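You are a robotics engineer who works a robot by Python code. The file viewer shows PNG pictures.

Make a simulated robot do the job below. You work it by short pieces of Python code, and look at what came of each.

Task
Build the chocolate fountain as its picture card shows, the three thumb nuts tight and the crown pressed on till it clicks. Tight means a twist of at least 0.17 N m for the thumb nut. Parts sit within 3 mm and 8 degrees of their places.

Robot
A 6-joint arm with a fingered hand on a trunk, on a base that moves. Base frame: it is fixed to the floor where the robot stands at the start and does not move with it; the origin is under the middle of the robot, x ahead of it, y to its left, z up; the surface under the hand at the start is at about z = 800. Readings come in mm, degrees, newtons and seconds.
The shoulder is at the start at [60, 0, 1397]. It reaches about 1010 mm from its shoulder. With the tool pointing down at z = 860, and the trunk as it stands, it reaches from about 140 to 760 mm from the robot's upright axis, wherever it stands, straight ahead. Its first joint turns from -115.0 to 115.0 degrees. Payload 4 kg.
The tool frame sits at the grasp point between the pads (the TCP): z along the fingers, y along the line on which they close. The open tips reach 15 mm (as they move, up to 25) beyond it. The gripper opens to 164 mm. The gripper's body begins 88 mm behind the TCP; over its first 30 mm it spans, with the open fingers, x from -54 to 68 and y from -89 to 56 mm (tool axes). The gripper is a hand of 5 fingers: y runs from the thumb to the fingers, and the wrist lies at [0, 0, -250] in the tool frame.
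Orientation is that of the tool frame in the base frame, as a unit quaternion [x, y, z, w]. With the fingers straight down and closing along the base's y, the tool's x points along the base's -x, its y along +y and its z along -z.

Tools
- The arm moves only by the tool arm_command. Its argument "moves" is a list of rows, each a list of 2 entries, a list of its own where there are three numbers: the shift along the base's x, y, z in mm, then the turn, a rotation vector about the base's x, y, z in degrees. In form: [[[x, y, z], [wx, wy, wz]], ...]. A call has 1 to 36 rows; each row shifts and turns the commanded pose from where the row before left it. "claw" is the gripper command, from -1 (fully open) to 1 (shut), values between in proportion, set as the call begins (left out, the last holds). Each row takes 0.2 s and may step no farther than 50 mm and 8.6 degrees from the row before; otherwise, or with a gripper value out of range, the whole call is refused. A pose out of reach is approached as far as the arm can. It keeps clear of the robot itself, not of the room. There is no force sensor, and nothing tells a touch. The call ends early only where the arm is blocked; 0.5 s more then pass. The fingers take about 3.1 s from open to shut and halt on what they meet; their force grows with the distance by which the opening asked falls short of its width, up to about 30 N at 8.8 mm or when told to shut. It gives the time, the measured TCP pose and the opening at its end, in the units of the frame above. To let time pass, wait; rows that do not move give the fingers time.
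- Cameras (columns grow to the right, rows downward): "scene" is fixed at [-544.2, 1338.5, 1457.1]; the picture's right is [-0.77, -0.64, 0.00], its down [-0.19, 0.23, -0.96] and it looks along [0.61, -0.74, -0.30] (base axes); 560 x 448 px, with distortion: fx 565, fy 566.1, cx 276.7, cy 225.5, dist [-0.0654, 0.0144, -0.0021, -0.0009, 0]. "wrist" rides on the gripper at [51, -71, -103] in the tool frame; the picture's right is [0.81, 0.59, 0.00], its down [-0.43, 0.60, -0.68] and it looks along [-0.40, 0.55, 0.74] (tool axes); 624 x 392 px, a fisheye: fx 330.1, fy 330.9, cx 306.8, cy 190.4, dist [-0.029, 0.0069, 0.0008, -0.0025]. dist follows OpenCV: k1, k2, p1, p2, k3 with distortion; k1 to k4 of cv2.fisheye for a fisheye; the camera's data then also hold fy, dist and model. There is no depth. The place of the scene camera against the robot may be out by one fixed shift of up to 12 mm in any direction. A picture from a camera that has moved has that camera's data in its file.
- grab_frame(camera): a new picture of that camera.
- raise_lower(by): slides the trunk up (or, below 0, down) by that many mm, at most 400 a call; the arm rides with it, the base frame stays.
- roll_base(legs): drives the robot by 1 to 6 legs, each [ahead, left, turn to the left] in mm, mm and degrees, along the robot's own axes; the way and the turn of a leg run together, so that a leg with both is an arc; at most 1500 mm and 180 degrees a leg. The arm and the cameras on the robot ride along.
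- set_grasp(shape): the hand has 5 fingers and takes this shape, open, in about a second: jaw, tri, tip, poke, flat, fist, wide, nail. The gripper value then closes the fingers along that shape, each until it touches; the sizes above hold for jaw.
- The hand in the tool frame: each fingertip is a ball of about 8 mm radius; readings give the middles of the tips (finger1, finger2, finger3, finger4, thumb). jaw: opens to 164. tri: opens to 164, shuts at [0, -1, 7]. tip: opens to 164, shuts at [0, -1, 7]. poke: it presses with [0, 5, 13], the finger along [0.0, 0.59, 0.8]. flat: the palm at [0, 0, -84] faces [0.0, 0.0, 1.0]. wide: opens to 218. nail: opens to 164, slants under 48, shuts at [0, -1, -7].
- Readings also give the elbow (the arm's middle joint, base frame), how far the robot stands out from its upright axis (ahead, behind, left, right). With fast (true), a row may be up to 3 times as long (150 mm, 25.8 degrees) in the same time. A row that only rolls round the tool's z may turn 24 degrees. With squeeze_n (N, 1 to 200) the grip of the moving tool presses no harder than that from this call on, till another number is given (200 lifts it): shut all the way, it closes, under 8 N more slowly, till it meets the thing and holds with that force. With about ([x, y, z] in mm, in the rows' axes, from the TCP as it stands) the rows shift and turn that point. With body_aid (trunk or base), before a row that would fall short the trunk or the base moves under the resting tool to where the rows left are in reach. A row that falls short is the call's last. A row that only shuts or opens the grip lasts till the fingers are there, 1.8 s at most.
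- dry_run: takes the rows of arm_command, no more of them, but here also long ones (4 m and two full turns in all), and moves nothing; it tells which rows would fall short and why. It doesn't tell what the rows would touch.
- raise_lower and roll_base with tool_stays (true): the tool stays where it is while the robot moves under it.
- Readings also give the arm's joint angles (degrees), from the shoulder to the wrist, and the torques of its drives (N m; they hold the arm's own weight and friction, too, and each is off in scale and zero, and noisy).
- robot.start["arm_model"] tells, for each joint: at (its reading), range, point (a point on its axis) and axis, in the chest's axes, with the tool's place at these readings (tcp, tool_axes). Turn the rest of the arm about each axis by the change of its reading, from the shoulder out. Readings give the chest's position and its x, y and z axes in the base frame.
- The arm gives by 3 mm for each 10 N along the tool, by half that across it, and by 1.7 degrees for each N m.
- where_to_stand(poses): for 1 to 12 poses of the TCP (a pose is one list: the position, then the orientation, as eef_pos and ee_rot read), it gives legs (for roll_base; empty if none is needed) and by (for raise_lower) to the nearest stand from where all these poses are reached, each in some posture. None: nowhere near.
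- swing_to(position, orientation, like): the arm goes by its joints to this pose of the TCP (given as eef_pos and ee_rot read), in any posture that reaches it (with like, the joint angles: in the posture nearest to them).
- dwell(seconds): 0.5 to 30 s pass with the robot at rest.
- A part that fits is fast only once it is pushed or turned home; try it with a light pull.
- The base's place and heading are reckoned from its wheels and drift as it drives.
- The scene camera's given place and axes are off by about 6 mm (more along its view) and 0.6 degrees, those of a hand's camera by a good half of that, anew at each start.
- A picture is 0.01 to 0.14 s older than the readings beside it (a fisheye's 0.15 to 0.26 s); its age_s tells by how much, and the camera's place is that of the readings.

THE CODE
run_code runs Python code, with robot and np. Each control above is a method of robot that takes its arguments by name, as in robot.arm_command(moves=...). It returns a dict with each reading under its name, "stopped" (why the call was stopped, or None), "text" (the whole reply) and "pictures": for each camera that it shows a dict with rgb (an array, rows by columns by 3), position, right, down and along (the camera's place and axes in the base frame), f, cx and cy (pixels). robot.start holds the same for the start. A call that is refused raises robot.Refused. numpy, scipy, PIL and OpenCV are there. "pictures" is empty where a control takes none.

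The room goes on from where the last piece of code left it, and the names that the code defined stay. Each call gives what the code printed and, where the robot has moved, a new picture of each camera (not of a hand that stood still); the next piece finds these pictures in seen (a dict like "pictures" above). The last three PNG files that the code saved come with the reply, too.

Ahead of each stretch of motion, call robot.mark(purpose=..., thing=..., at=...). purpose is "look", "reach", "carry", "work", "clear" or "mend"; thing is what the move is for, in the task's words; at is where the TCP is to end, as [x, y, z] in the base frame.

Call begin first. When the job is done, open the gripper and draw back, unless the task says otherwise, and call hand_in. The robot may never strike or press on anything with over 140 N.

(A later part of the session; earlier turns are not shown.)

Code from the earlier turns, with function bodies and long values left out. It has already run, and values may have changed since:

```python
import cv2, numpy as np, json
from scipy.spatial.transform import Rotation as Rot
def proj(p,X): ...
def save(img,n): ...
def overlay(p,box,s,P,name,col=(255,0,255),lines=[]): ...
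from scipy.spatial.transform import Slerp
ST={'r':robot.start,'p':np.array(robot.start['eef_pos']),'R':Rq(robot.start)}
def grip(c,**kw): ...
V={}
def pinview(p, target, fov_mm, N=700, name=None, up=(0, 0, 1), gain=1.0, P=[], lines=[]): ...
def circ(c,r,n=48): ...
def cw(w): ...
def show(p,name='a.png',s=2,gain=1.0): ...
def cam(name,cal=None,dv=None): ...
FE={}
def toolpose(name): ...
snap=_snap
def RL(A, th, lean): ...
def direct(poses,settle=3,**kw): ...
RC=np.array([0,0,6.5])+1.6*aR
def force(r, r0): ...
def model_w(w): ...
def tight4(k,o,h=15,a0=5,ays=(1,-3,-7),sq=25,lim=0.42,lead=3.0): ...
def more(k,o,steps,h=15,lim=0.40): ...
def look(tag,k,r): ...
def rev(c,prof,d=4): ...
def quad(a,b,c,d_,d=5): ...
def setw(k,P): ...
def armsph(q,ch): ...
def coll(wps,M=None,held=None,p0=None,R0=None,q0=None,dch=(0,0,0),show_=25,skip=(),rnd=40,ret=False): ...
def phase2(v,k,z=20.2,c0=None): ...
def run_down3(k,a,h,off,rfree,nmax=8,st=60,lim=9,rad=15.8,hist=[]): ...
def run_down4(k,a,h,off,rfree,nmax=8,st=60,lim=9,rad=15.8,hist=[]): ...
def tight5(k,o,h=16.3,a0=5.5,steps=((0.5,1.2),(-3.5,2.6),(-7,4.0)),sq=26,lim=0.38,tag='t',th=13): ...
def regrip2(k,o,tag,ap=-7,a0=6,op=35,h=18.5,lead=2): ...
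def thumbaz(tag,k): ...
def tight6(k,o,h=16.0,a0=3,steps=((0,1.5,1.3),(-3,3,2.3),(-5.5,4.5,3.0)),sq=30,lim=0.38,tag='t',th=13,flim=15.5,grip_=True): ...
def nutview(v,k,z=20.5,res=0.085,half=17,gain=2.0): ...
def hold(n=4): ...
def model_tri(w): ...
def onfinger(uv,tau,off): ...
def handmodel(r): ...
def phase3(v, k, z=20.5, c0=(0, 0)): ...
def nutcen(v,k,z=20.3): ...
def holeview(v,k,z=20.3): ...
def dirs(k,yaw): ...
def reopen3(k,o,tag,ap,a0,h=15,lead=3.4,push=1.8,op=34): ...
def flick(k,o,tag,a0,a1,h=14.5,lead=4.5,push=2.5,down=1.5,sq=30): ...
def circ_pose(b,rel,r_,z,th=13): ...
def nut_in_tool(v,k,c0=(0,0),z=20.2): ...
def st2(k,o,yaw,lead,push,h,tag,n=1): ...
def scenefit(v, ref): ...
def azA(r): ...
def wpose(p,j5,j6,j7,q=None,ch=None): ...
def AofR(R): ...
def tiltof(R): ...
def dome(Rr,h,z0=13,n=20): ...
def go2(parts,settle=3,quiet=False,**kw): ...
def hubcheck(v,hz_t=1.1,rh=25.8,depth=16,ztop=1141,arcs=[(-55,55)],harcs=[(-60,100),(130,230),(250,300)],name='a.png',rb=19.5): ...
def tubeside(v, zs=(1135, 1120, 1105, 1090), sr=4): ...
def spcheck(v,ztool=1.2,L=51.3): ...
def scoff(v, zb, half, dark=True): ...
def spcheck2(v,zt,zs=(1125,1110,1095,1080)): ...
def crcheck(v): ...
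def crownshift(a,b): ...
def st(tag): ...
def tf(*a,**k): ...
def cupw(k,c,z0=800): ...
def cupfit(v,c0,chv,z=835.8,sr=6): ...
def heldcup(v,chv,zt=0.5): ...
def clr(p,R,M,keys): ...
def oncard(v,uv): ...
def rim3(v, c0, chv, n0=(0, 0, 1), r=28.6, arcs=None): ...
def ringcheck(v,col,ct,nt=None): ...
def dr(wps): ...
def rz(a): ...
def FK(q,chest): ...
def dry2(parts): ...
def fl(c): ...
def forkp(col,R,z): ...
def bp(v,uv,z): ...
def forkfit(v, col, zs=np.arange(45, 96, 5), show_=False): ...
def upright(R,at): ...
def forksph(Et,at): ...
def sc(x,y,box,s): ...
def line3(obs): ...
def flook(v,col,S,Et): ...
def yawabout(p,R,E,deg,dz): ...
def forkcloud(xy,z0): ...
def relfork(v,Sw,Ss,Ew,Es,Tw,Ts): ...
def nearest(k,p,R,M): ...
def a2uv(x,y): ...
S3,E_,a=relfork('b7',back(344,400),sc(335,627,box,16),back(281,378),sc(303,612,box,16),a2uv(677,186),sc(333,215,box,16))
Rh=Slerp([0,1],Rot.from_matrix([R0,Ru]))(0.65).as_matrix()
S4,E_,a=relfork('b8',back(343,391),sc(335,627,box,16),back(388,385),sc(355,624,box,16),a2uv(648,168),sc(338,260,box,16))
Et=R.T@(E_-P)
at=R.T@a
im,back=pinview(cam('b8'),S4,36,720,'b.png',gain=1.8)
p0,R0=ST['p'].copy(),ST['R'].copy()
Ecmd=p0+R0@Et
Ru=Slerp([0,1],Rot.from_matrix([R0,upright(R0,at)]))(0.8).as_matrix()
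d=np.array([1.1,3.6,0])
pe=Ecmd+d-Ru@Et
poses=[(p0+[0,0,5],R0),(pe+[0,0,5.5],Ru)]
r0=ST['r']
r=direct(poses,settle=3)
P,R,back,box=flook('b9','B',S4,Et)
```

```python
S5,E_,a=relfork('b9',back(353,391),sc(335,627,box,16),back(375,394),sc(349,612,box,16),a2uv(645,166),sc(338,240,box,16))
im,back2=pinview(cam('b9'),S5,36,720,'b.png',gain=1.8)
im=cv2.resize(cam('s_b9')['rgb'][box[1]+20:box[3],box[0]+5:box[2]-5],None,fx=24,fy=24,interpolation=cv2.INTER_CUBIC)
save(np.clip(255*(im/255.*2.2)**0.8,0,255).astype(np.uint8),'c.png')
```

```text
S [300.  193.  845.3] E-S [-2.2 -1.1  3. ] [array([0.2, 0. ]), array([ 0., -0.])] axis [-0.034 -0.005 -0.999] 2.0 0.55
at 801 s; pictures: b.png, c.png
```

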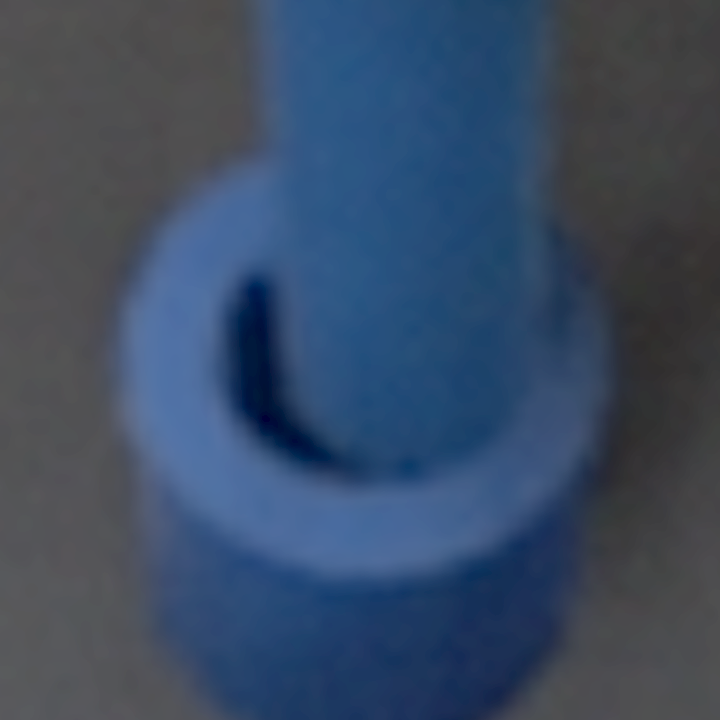

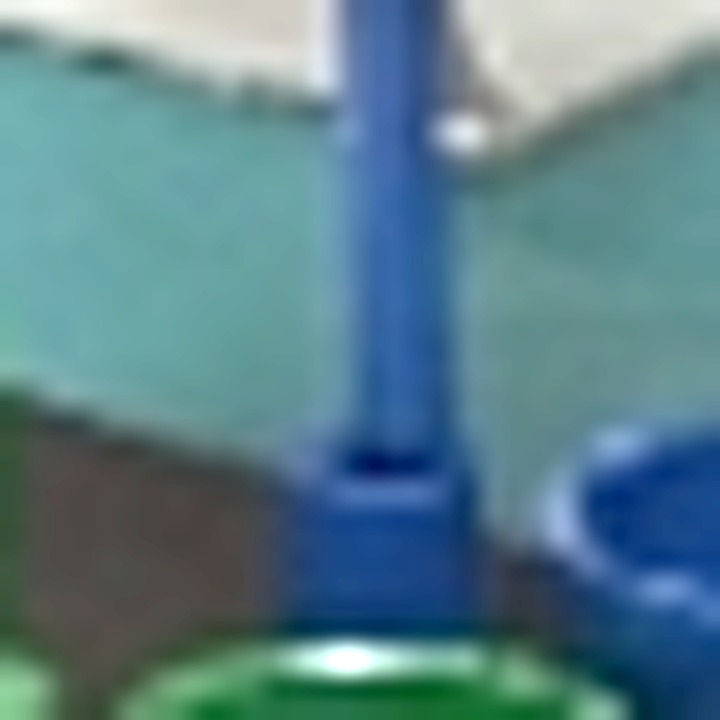

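```python
P,R=toolpose('b9'); Et=R.T@(E_-P); at=R.T@a
robot.mark(purpose='carry',thing='blue fork',at=[301,198,911])
p0,R0=ST['p'].copy(),ST['R'].copy()
pe=p0+[1.7,1.1,0]
poses=[(pe+[0,0,-0.5],R0),(pe+[0,0,-4.5],R0),(pe+[0,0,-8],R0)]
r0=ST['r']
r=direct(poses,settle=2)
print(force(r,r0),r['fingertips'])
P,R,back,box=flook('b10','B',S5,Et)
```

```text
t 802.3 pos [298.0, 197.9, 932.2] err [-3.5  0.1 -1.6] [ 0.1 -0.2  0.1] grip 0.3 stop None
  J [-39.6, 63.4, 0.0, 135.1, -0.5, -15.9, 32.1] T [0.93, -17.36, -0.07, 2.0, -0.13, 0.15, -0.01]
[-0.2 -0.   0.8] [[5.2, 0.0, 10.5], [2.0, 6.9, 10.1], [-6.3, 6.5, 8.2], [-7.4, -3.0, 11.2], [-0.3, -6.2, 6.9]]
[297.8 195.2 932.5] [300.4 191.6 838.2]
at 802 s; pictures: scene, wrist, a.png, b.png, c.png
```

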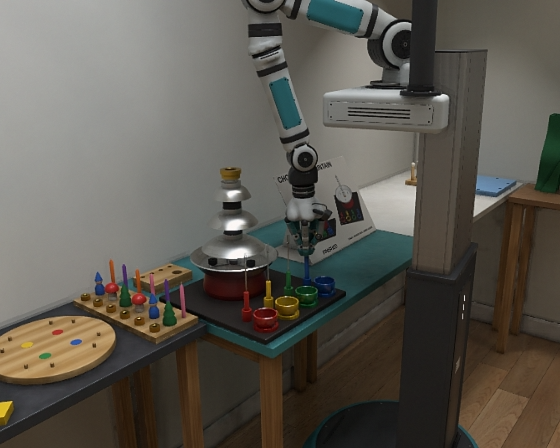

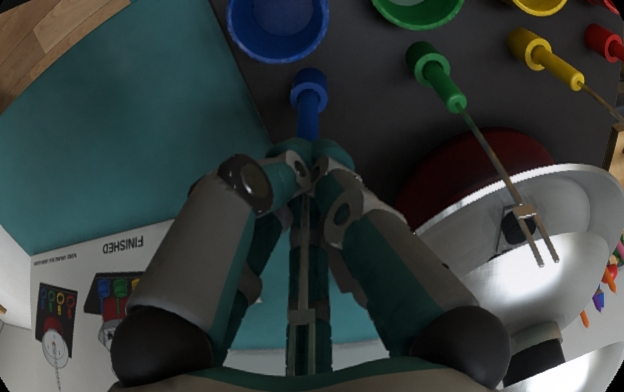

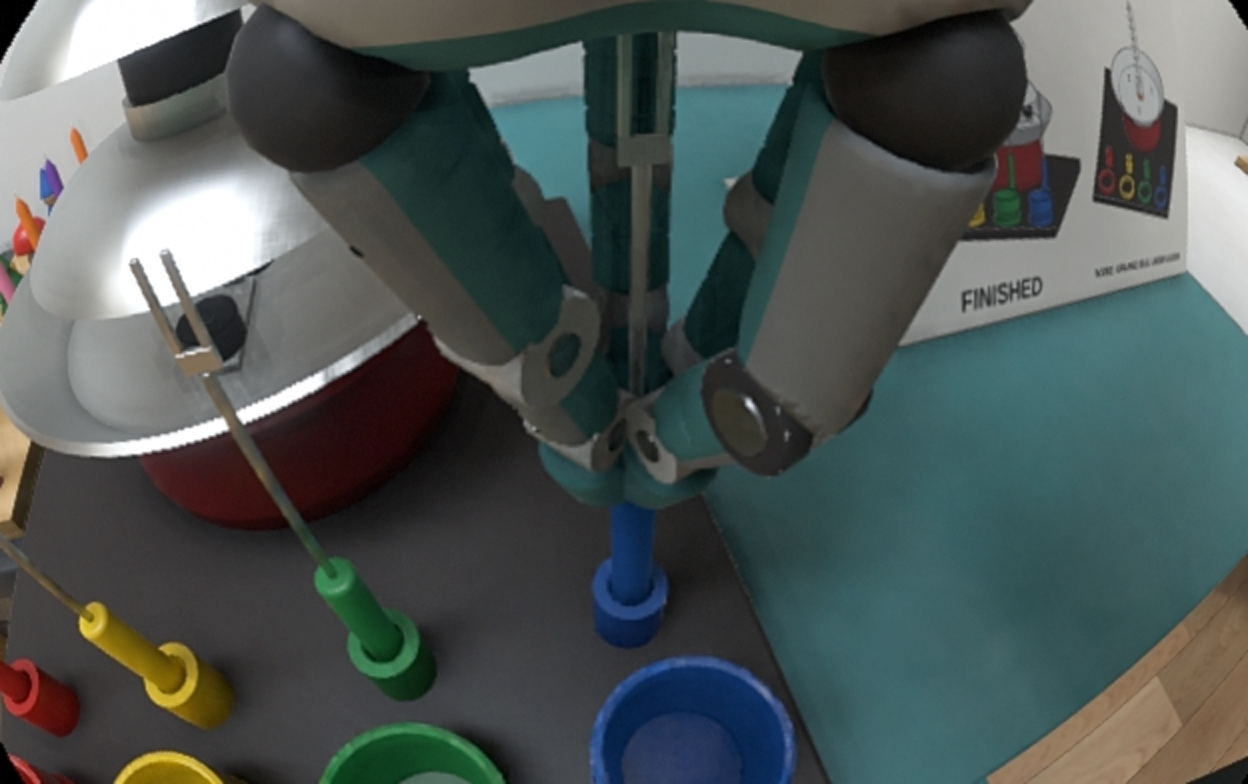

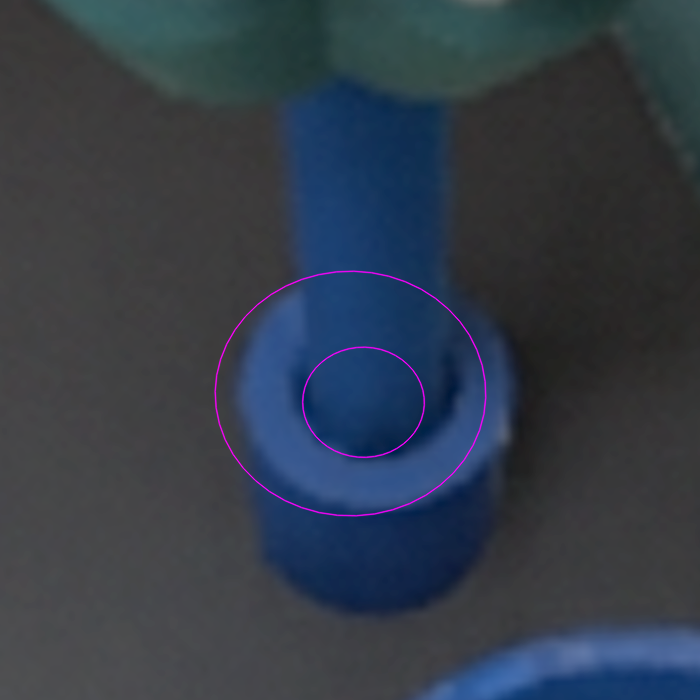

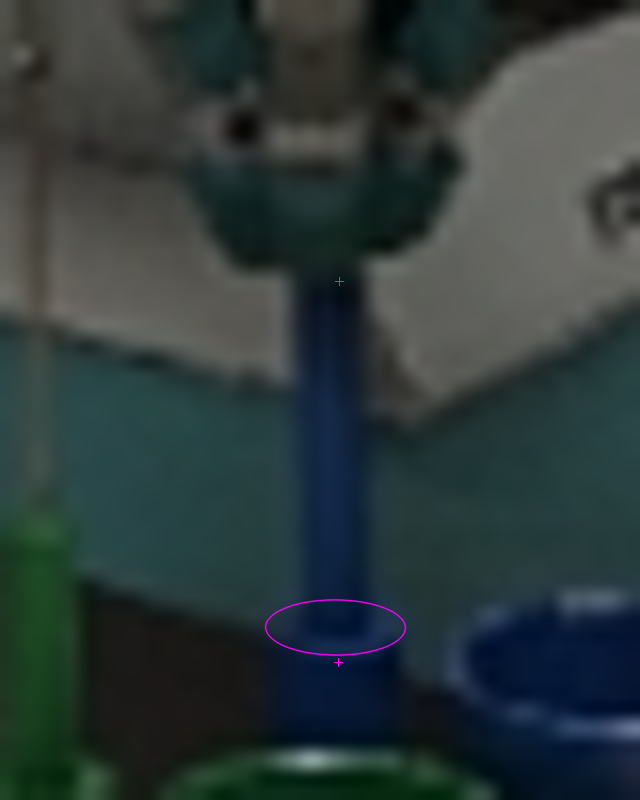

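```python
p1=ST['p']+[-0.5,-0.3,-21]
coll([(p1,ST['R'])],M=model_w(28),show_=40)
r0=ST['r']
r=go2([([(p1,ST['R'])],7,3,5,True)],settle=2)
print(force(r,r0),r['fingertips'])
P,R,back,box=flook('b11','B',S5,Et)
```

```text
end [-39.  67. 132.  -0. -16.  32.] min [-39.  65. 132.  -0. -16.  32.] max [-39.  67. 134.  -0. -15.  32.] step 1.3 err 0.0
  forkGs/hand 18 @[301, 197, 913]; bowl/hand 27 @[301, 197, 913]
t 804.0 pos [299.3, 196.2, 914.5] err [-1.7 -1.3  1.7] [ 0.1 -0.2  0.1] grip 0.3 stop None
  J [-39.7, 67.1, 0.0, 132.4, -0.5, -16.9, 32.1] T [-0.13, -17.19, -0.05, 1.8, -0.06, 0.13, 0.0]
[ 0.2 -0.2  1. ] [[5.8, -0.8, 9.8], [2.0, 6.9, 10.1], [-6.3, 6.5, 8.2], [-7.7, -3.3, 10.3], [0.3, -7.5, 7.8]]
[298.2 197.4 912.7] [300.7 193.9 818.3]
at 804 s; pictures: scene, wrist, a.png, b.png, c.png
```

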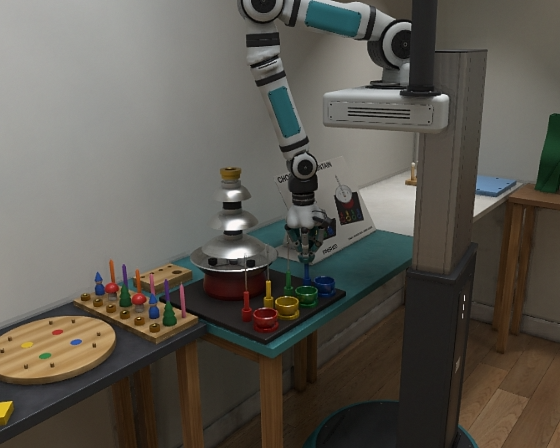

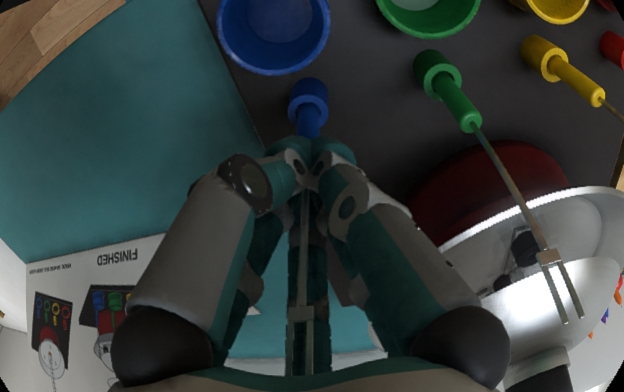

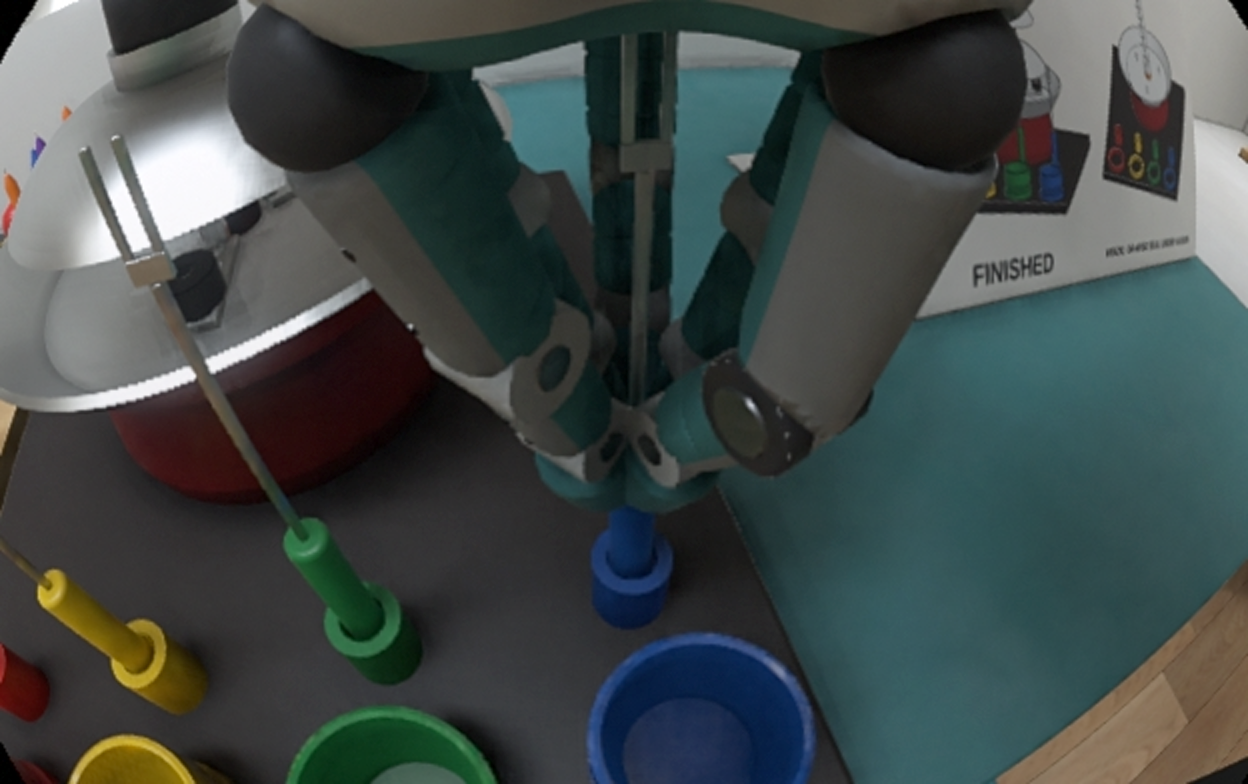

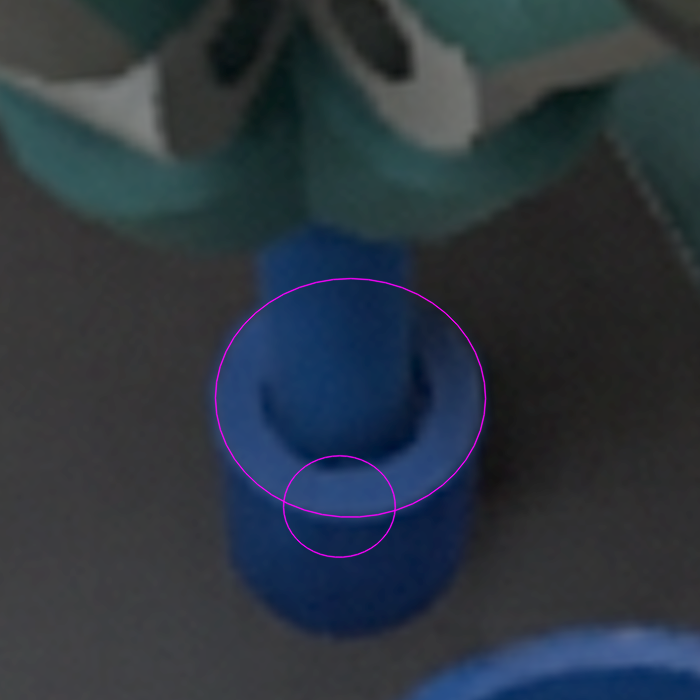

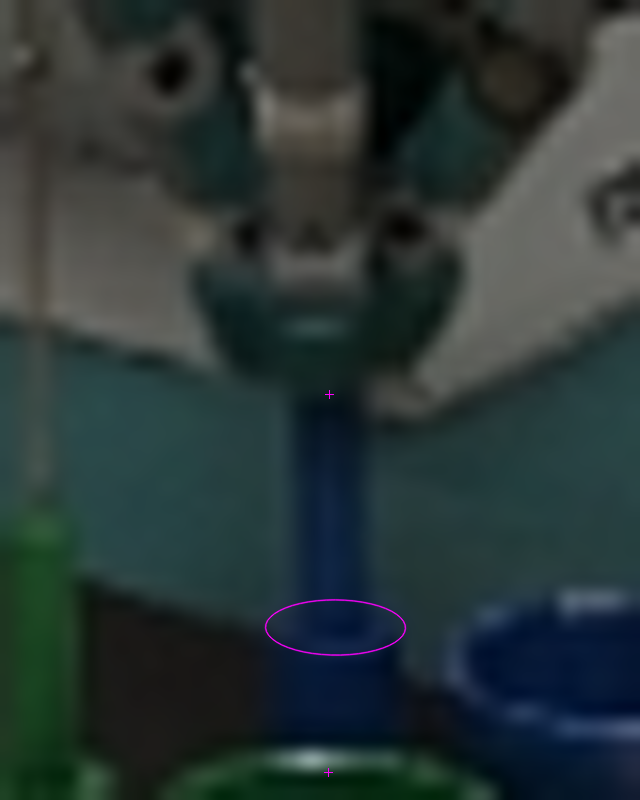

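```python
robot.mark(purpose='clear',thing='blue fork',at=[301,195,1018])
r=grip(cw(28),squeeze_n=200)
p=snap('b12'); show(p,'a.png',2,1.2)
snap('s_b12','scene')
u=proj(cam('s_f5'),[FE['sockB'][:3]])[0]; box=(int(u[0])-75,int(u[1])-70,int(u[0])+25,int(u[1])+45)
overlay(cam('s_b12'),box,8,[FE['sock'+k][:3]+[0,0,z] for k in 'RYGB' for z in (48,148)],'c.png')
S=S5
im,back=pinview(cam('b12'),S+[0,0,80],160,800,'b.png',gain=1.4,lines=[circ(np.r_[S[:2],893],5.5),circ(S,12),np.array([np.r_[S[:2],z] for z in (893,993)])])
P,R=toolpose('b12'); print(P,P+R@RC,ST['p'])
```

```text
t 805.6 pos [299.4, 196.2, 914.6] err [-1.6 -1.3  1.8] [ 0.1 -0.2  0.1] grip 27.4 stop None
  J [-39.6, 67.1, 0.0, 132.4, -0.5, -16.9, 32.1] T [0.08, -17.29, -0.22, 2.0, -0.16, 0.05, 0.03]
  tips [[20.5, -6.8, 5.8], [12.7, 18.6, 7.2], [-12.7, 18.3, 7.4], [-21.3, -7.0, 6.7], [-0.1, -21.9, 7.2]]
[298.15804291 197.53741273 912.7908318 ] [299.47629826 196.81595716 906.26766702] [300.99698505 197.4787343  912.81299045]
at 806 s; pictures: scene, wrist, a.png, c.png, b.png
```

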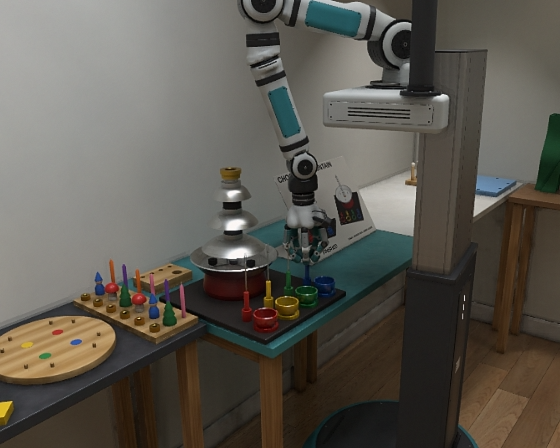

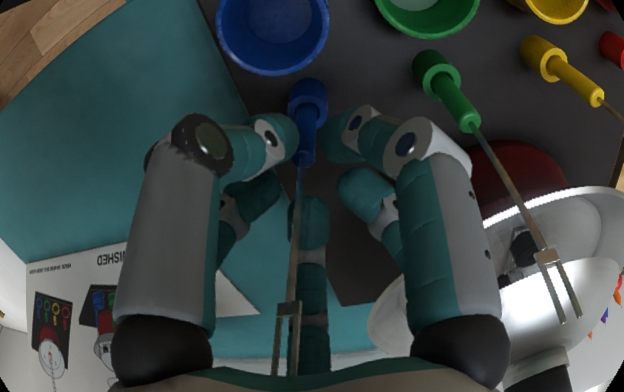

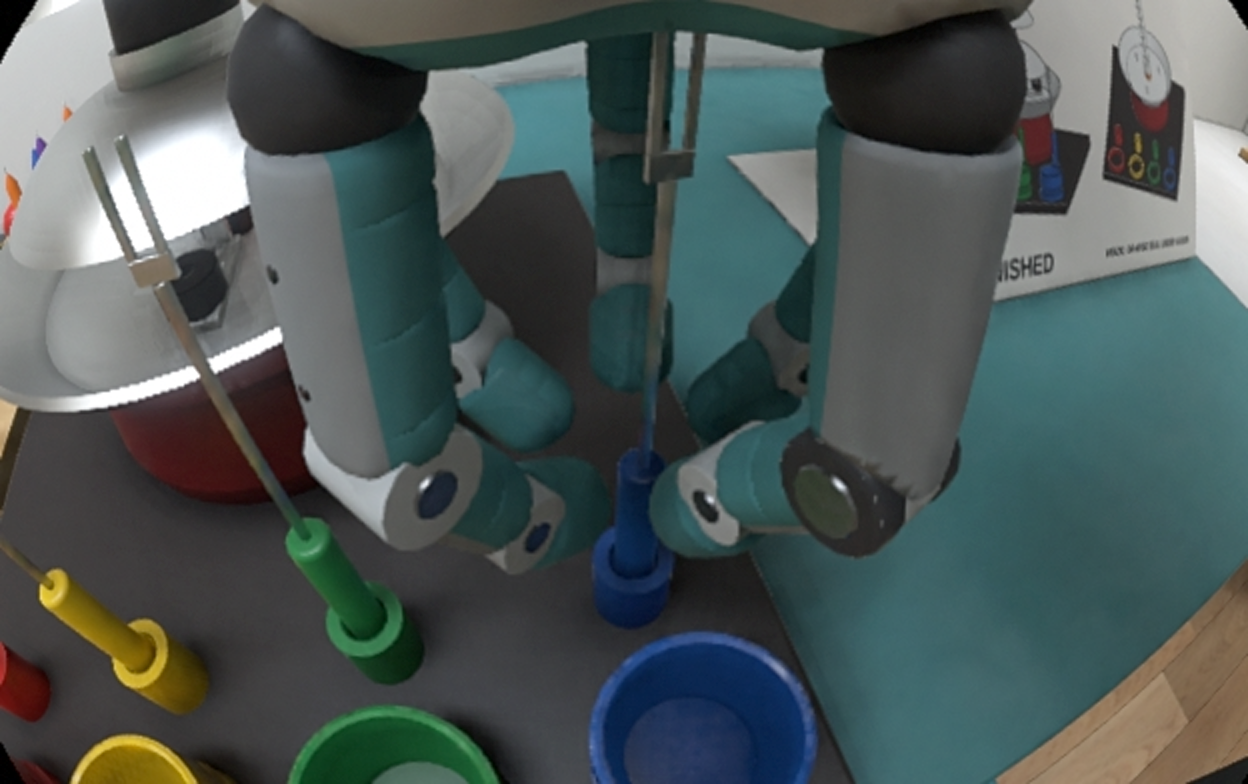

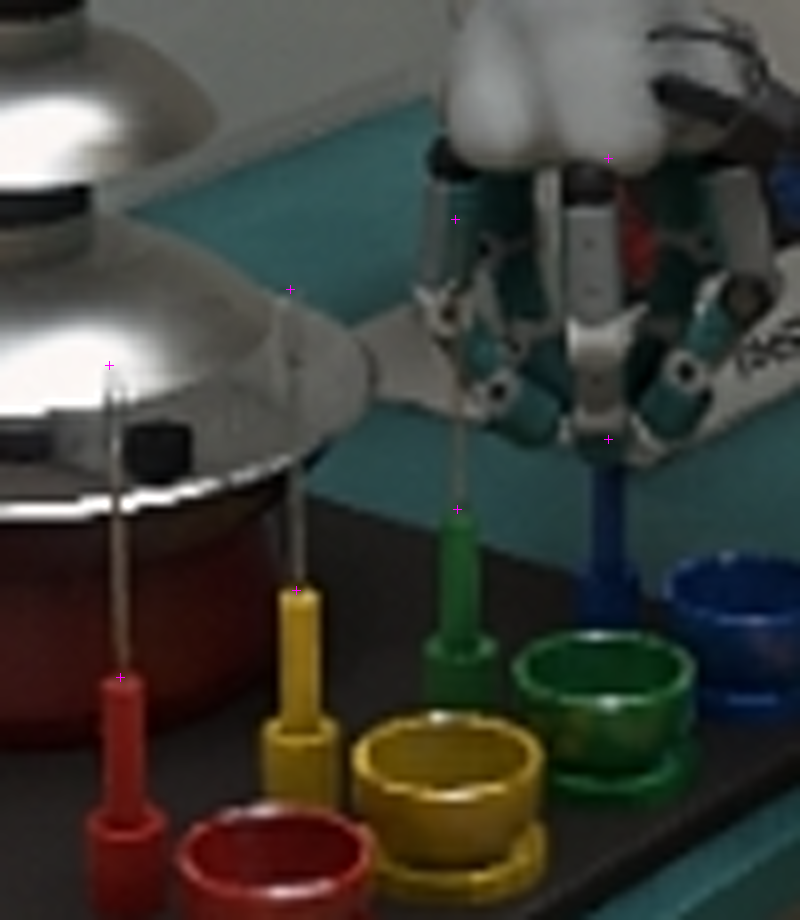

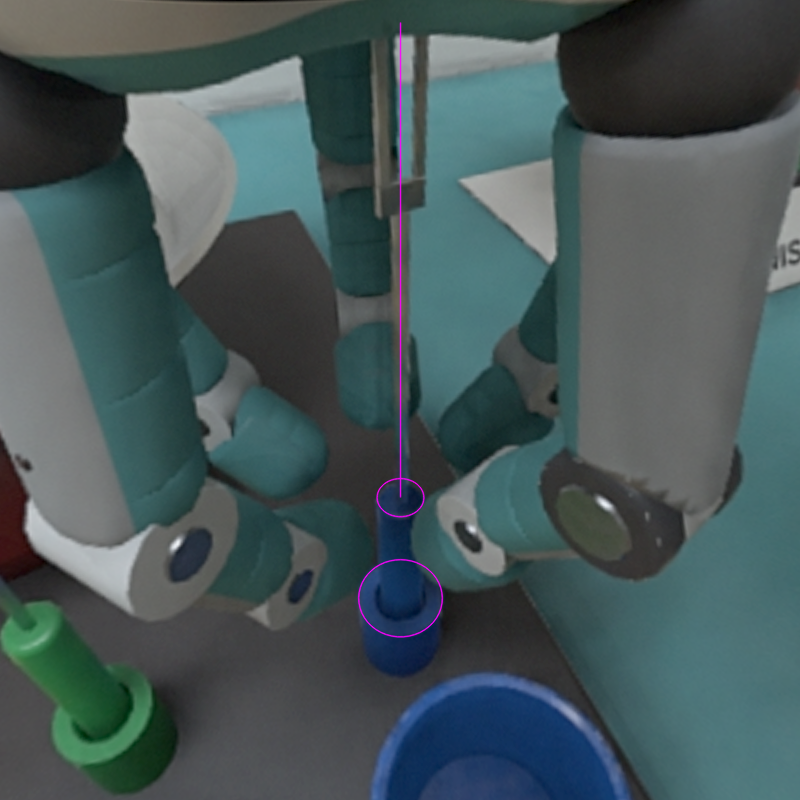

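```python
setw('forkBs',forkcloud(np.array([300.0,193.0]),815))
pS=ST['p'].copy(); Rx=RL(-18,6,49)
pc=np.r_[pS[:2]+[0.6,-2.8],0]
up=[(pc+[0,0,958],Rx),(pc+[0,0,1022],Rx)]
q=coll(up,M=model_w(28),skip=('sockB',),rnd=10,show_=40)
Rend=RL(45,6,15)
away=[((350,130,1035),RL(5,6,30)),((420,70,1070),Rend)]
q2=coll(away[:1],M=model_w(70),p0=up[-1][0],R0=Rx,q0=q,show_=80)
q2=coll(away[1:],M=model_w(164),p0=np.array(away[0][0],float),R0=away[0][1],q0=q2,show_=80)
dry2([(up,25,3.5,10,True),(away,35,8,40,True)])
```

```text
end [-39.  45. 143.  -0.  -2.  31.] min [-39.  45. 133.  -0. -14.  31.] max [-39.  65. 143.  -0.  -2.  32.] step 2.1 err 0.0
  forkBs/hand 8 @[302, 195, 992]; forkGs/hand 23 @[301, 197, 923]; bowl/hand 32 @[301, 197, 923]
end [-19.  43. 145.   6.  -1. -18.] min [-37.  43. 143.   0.  -3. -18.] max [-19.  45. 145.   6.  -1.  26.] step 6.6 err 0.0
  forkBs/hand 20 @[321, 169, 1027]; forkGs/hand 50 @[306, 188, 1023]; midT/hand 70 @[306, 188, 1023]; smallT/hand 74 @[306, 188, 1023]
end [  -1.   36.  141.  177.  -10. -248.] min [ -17.   36.  141.   13.  -10. -248.] max [ -1.  42. 145. 177.  -0. -29.] step 99.9 err 0.0
  card/hand 41 @[420, 70, 1070]; forkBs/hand 43 @[354, 126, 1037]; midT/hand 59 @[354, 126, 1037]
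15 every row is in reach
at 806 s; pictures: scene, wrist
```

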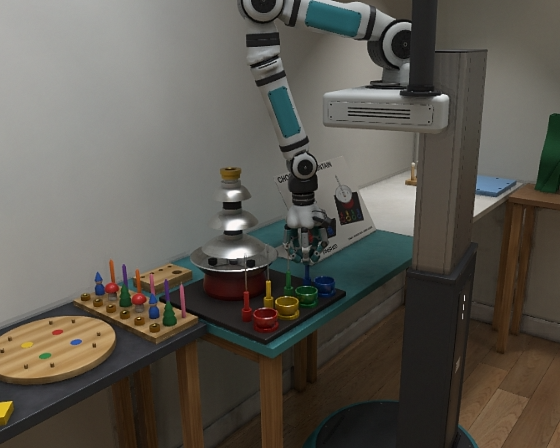

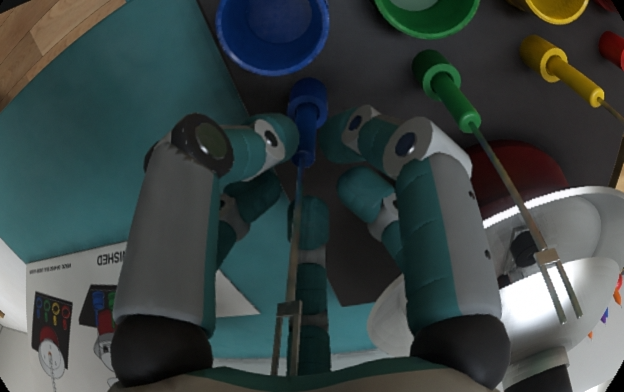

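```python
Rx=RL(-18,5,49)
up=[(pc+[0,0,958],Rx),(pc+[0,0,1020],Rx)]
q=coll(up,M=model_w(28),skip=('sockB',),rnd=10,show_=40)
away=[((348,135,1022),RL(8,4,30.5)),((395,75,1010),RL(45,2,13))]
q2=coll(away[:1],M=model_w(70),p0=up[-1][0],R0=Rx,q0=q,show_=80)
q2=coll(away[1:],M=model_w(164),p0=np.array(away[0][0],float),R0=away[0][1],q0=q2,show_=80)
dry2([(up,25,3.5,10,True),(away,35,8,40,True)])
```

```text
end [-39.  46. 143.  -0.  -4.  31.] min [-39.  46. 133.  -0. -15.  31.] max [-39.  65. 143.  -0.  -4.  32.] step 2.1 err 0.0
  forkBs/hand 8 @[302, 195, 991]; forkGs/hand 23 @[301, 197, 923]; bowl/hand 32 @[301, 197, 923]
end [-20.  45. 144.   0.  -6. -14.] min [-37.  45. 144.   0.  -6. -14.] max [-20.  46. 145.   1.  -5.  26.] step 4.4 err 0.0
  forkBs/hand 14 @[327, 162, 1021]; forkGs/hand 48 @[306, 189, 1020]; midT/hand 70 @[306, 189, 1020]; smallT/hand 75 @[306, 189, 1020]
end [ -3.  48. 141.   0.  -7. -69.] min [-19.  46. 141.   0.  -7. -69.] max [ -3.  48. 144.   3.  -6. -19.] step 4.2 err 0.0
  forkBs/hand 34 @[351, 131, 1021]; card/hand 37 @[395, 75, 1010]; midT/hand 57 @[351, 131, 1021]; forkGs/hand 74 @[351, 131, 1021]; bigT/hand 80 @[351, 131, 1021]
15 every row is in reach
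at 806 s; pictures: scene, wrist
```

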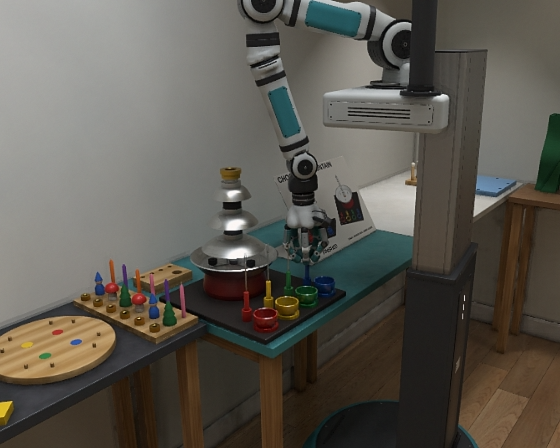

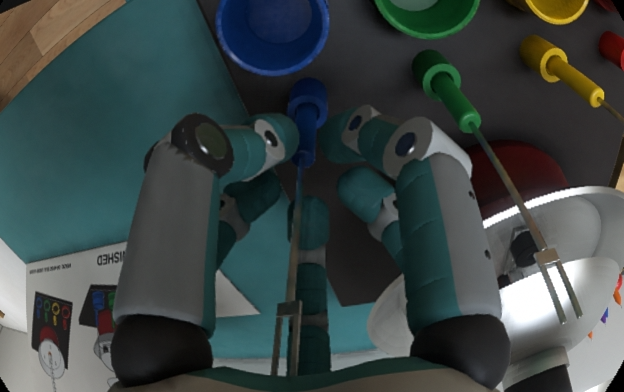

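```python
robot.mark(purpose='clear',thing='blue fork',at=np.round(pc+[0,0,1020],1).tolist())
r=go2([(up,25,3.5,10,True)],settle=1)
print(r['chest position'])
if not r['stopped'] and r['eef_pos'][2]>1013:
    away[-1]=((390,80,1012),RL(45,2,14.4))
    robot.mark(purpose='clear',thing='chocolate fountain',at=[390,80,1012])
    r=go2([(away,35,8,40,True)],settle=5,claw=-1)
p=snap('z0'); show(p,'a.png',2,1.2)
snap('s_z0','scene'); overlay(cam('s_z0'),(170,150,370,350),5,[],'c.png')
```

```text
t 807.5 pos [299.0, 193.5, 1021.4] err [-2.6 -1.2  1.4] [-0.1 -0.   0. ] grip 27.3 stop None
  J [-39.3, 45.6, 0.0, 144.0, 0.1, -4.6, 31.2] T [-0.25, -14.94, -0.15, 0.65, 0.0, 0.36, 0.13]
[91.1, 10.3, 1455.8]
t 810.3 pos [388.7, 77.9, 1011.7] err [-1.3 -2.1 -0.3] [-0.   0.3 -0.1] grip 161.2 stop None
  J [-3.7, 47.3, 0.0, 142.5, -0.2, -7.7, -67.2] T [-0.52, -16.14, -1.05, 0.88, -0.01, 0.2, -0.02]
at 810 s; pictures: scene, wrist, a.png, c.png
```

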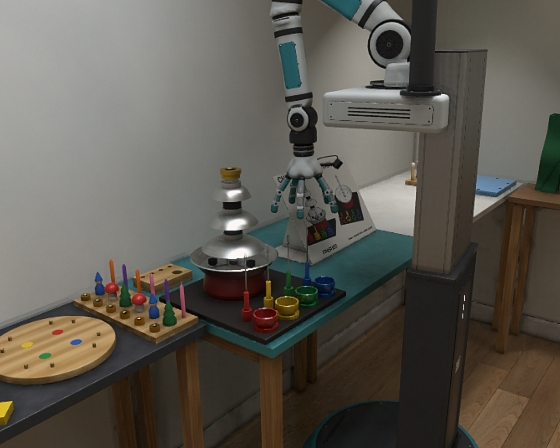

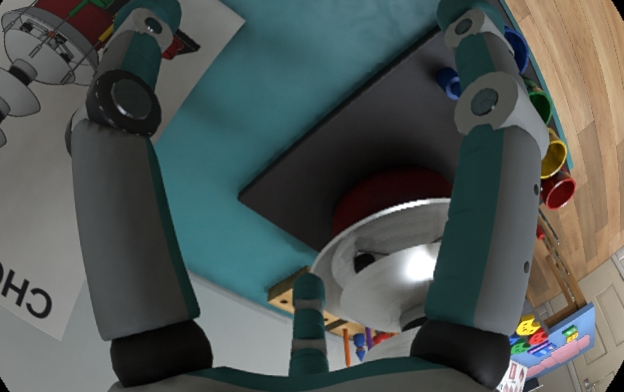

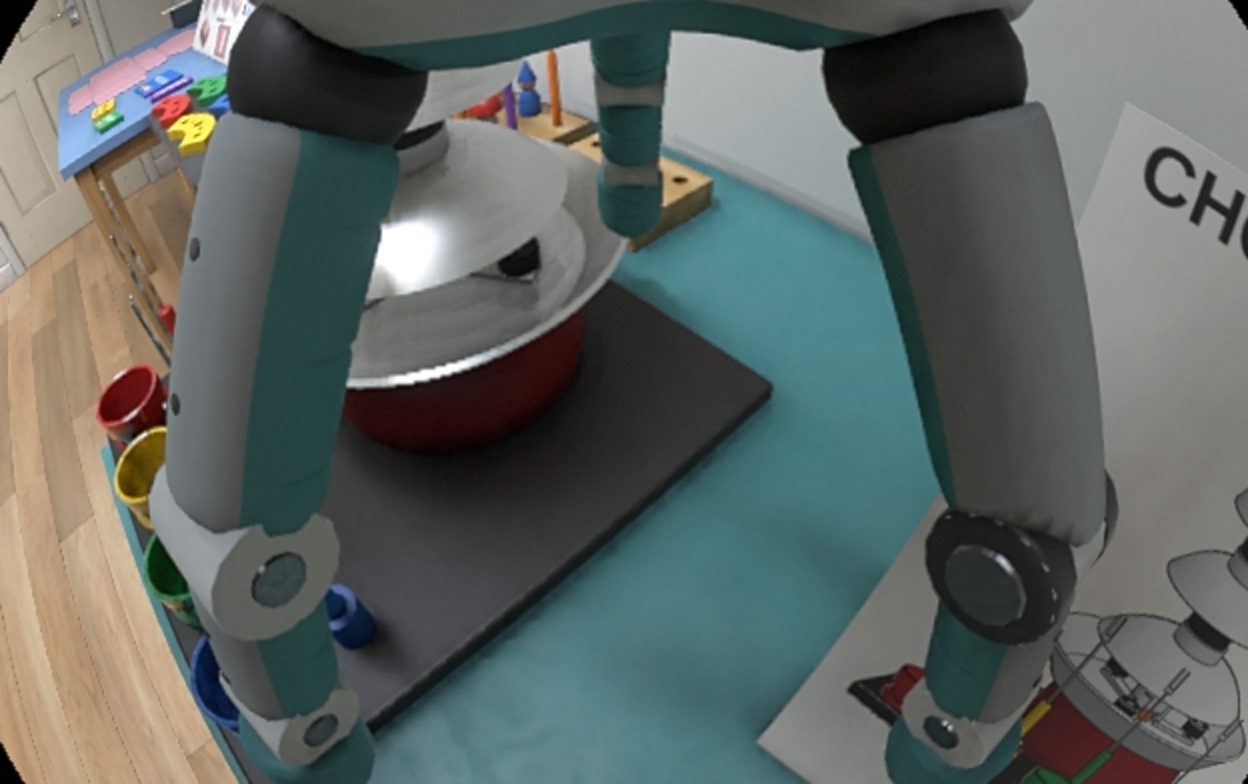

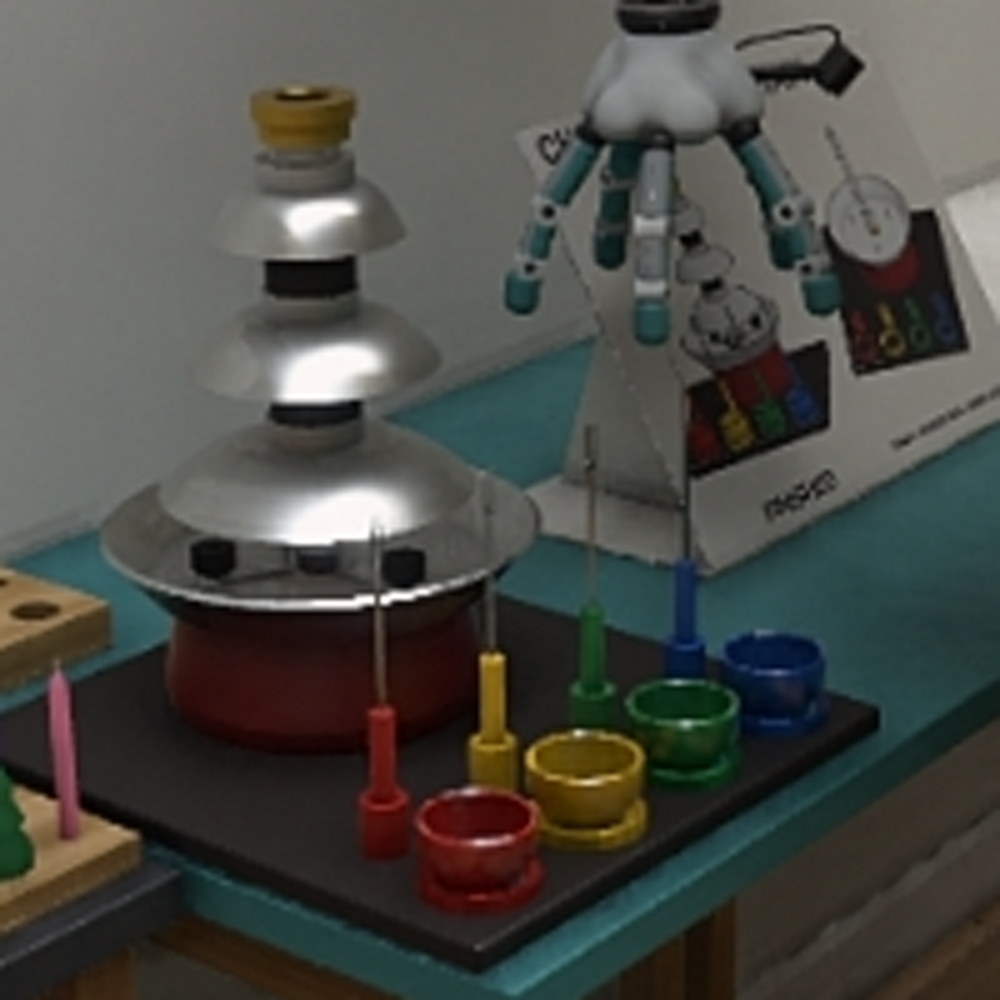

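```python
def avg_scene(n=4):
    return np.mean([robot.grab_frame(camera='scene')['pictures']['scene']['rgb'].astype(float) for _ in range(n)],0)
now=avg_scene(); st=robot.start['pictures']['scene']['rgb'].astype(float); mid=V['s_f5']['rgb'].astype(float)
def up_(im,box,s): return cv2.resize(np.clip(im[box[1]:box[3],box[0]:box[2]],0,255).astype(np.uint8),None,fx=s,fy=s,interpolation=cv2.INTER_CUBIC)
bx=(0,150,400,420)
save(np.vstack([up_(st,bx,2.6),up_(now,bx,2.6)]),'a.png')
bx=(180,160,290,310)
g=lambda im: 255*(np.clip(im,0,255)/255)**0.8
save(np.hstack([up_(g(mid),bx,5),up_(g(now),bx,5)]),'b.png')
c=dict(cam('s_z0')); c['rgb']=np.clip(255*(now/255*1.6)**0.8,0,255).astype(np.uint8)
overlay(c,(232,222,345,340),8,[FE['sock'+k][:3]+[0,0,z] for k in 'RYGB' for z in (47,146)],'c.png')
```

```text
at 810 s; pictures: a.png, b.png, c.png
```

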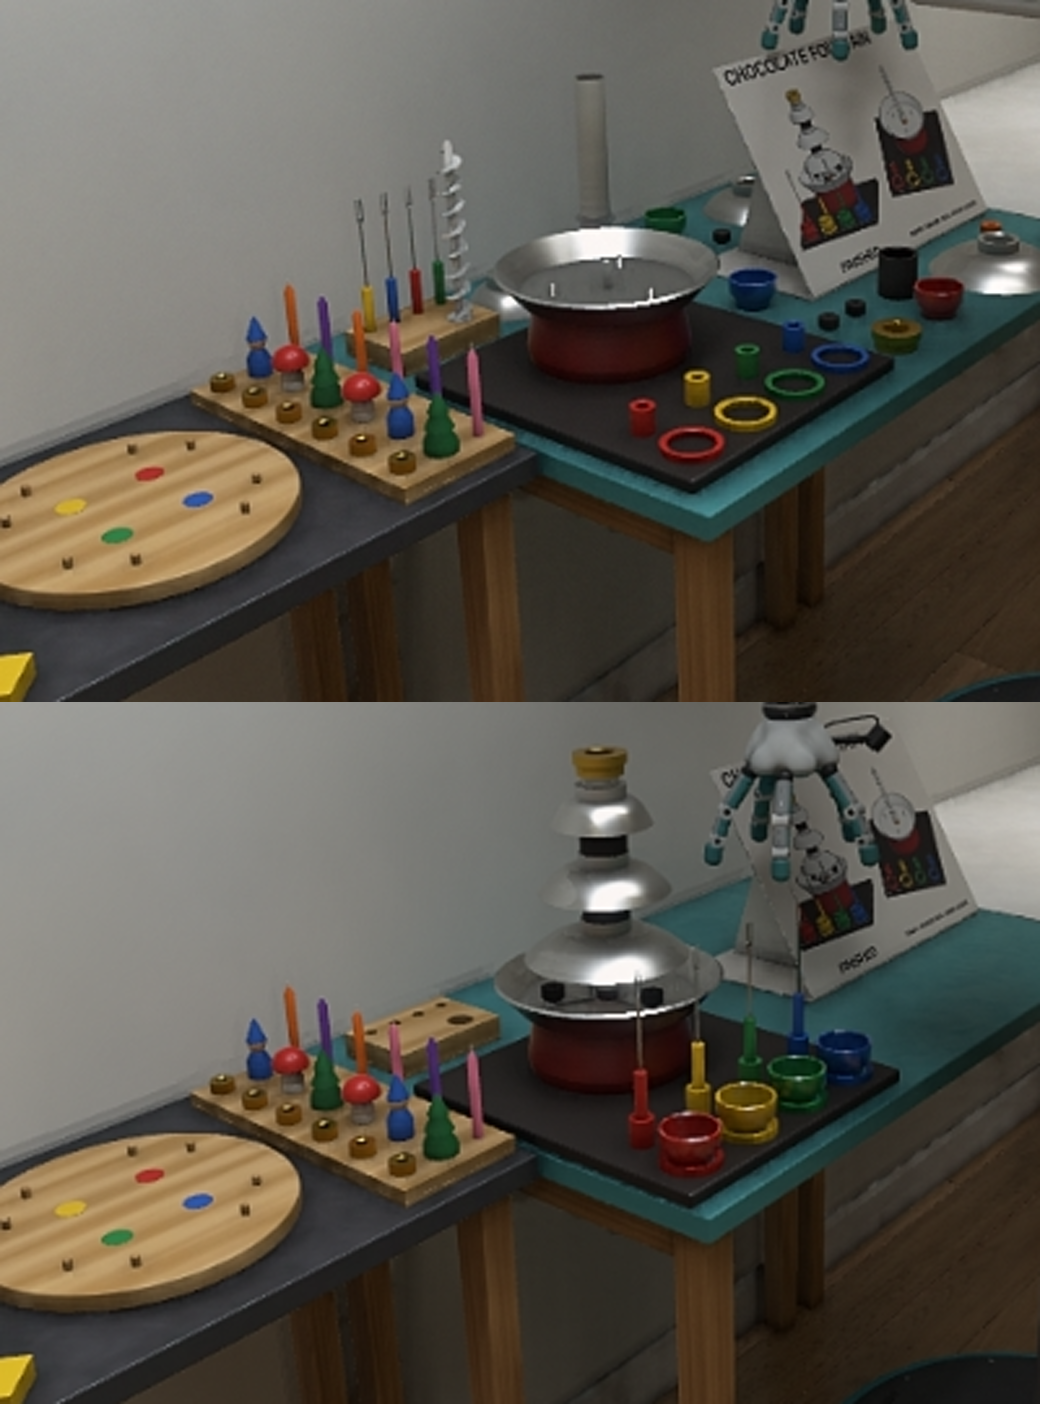

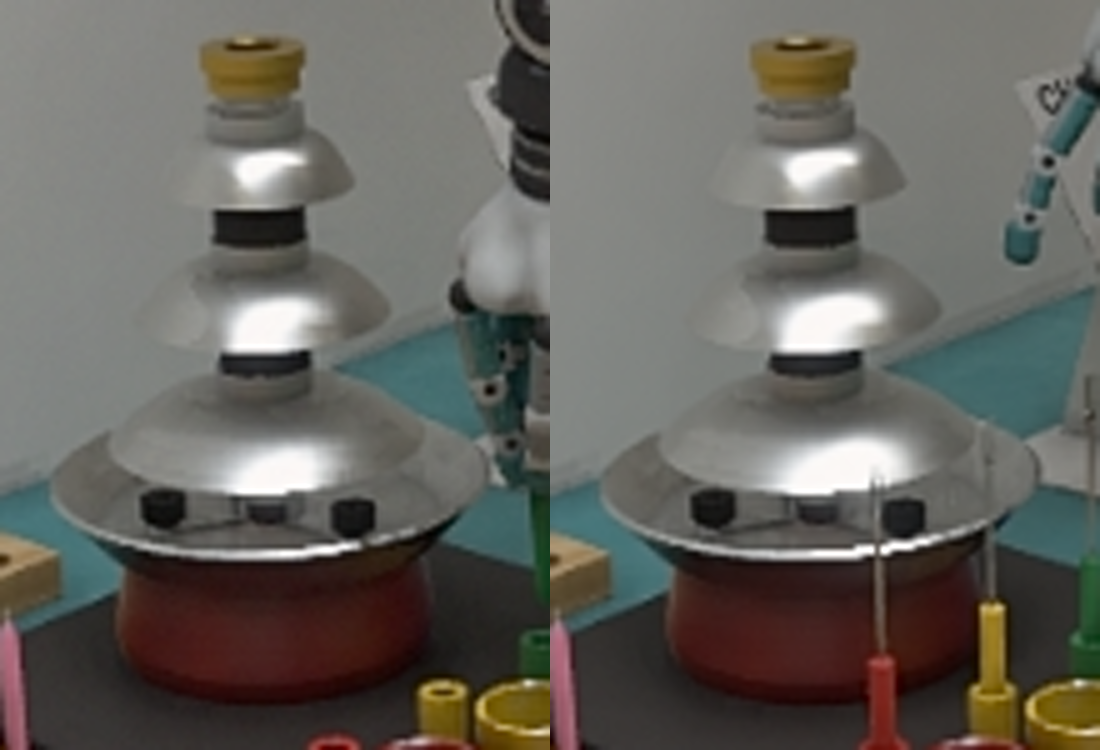

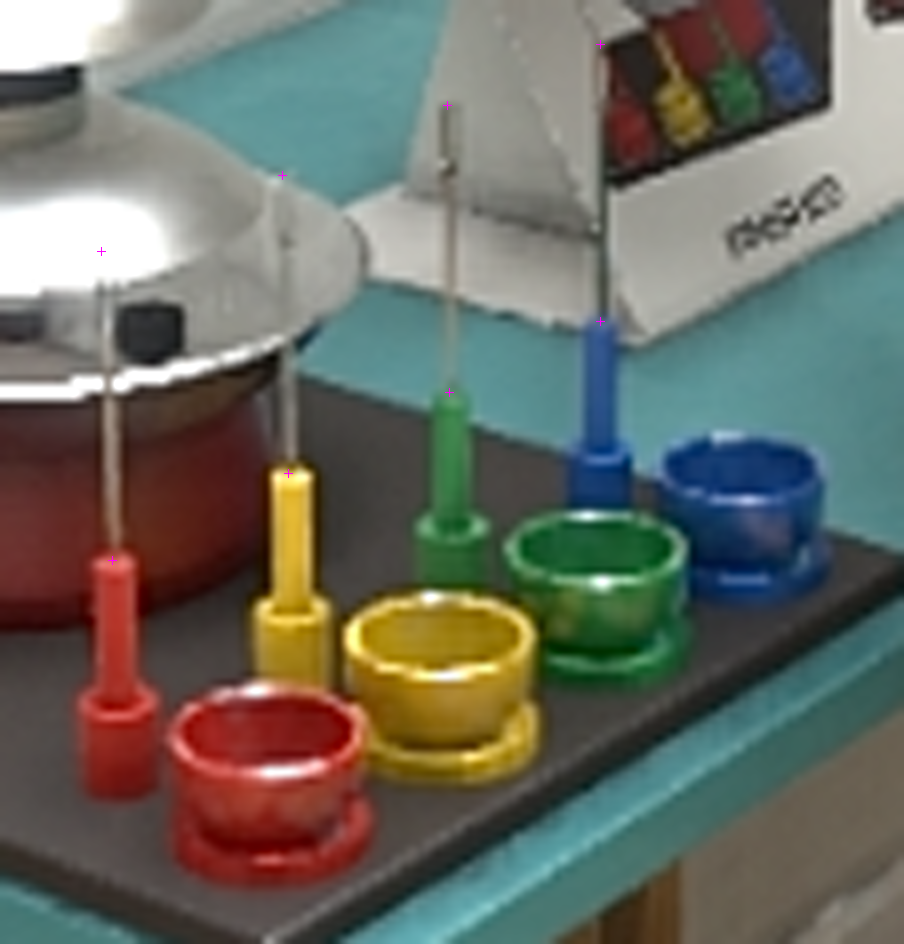

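Request:
hand_in()

```text
Handed in.
```

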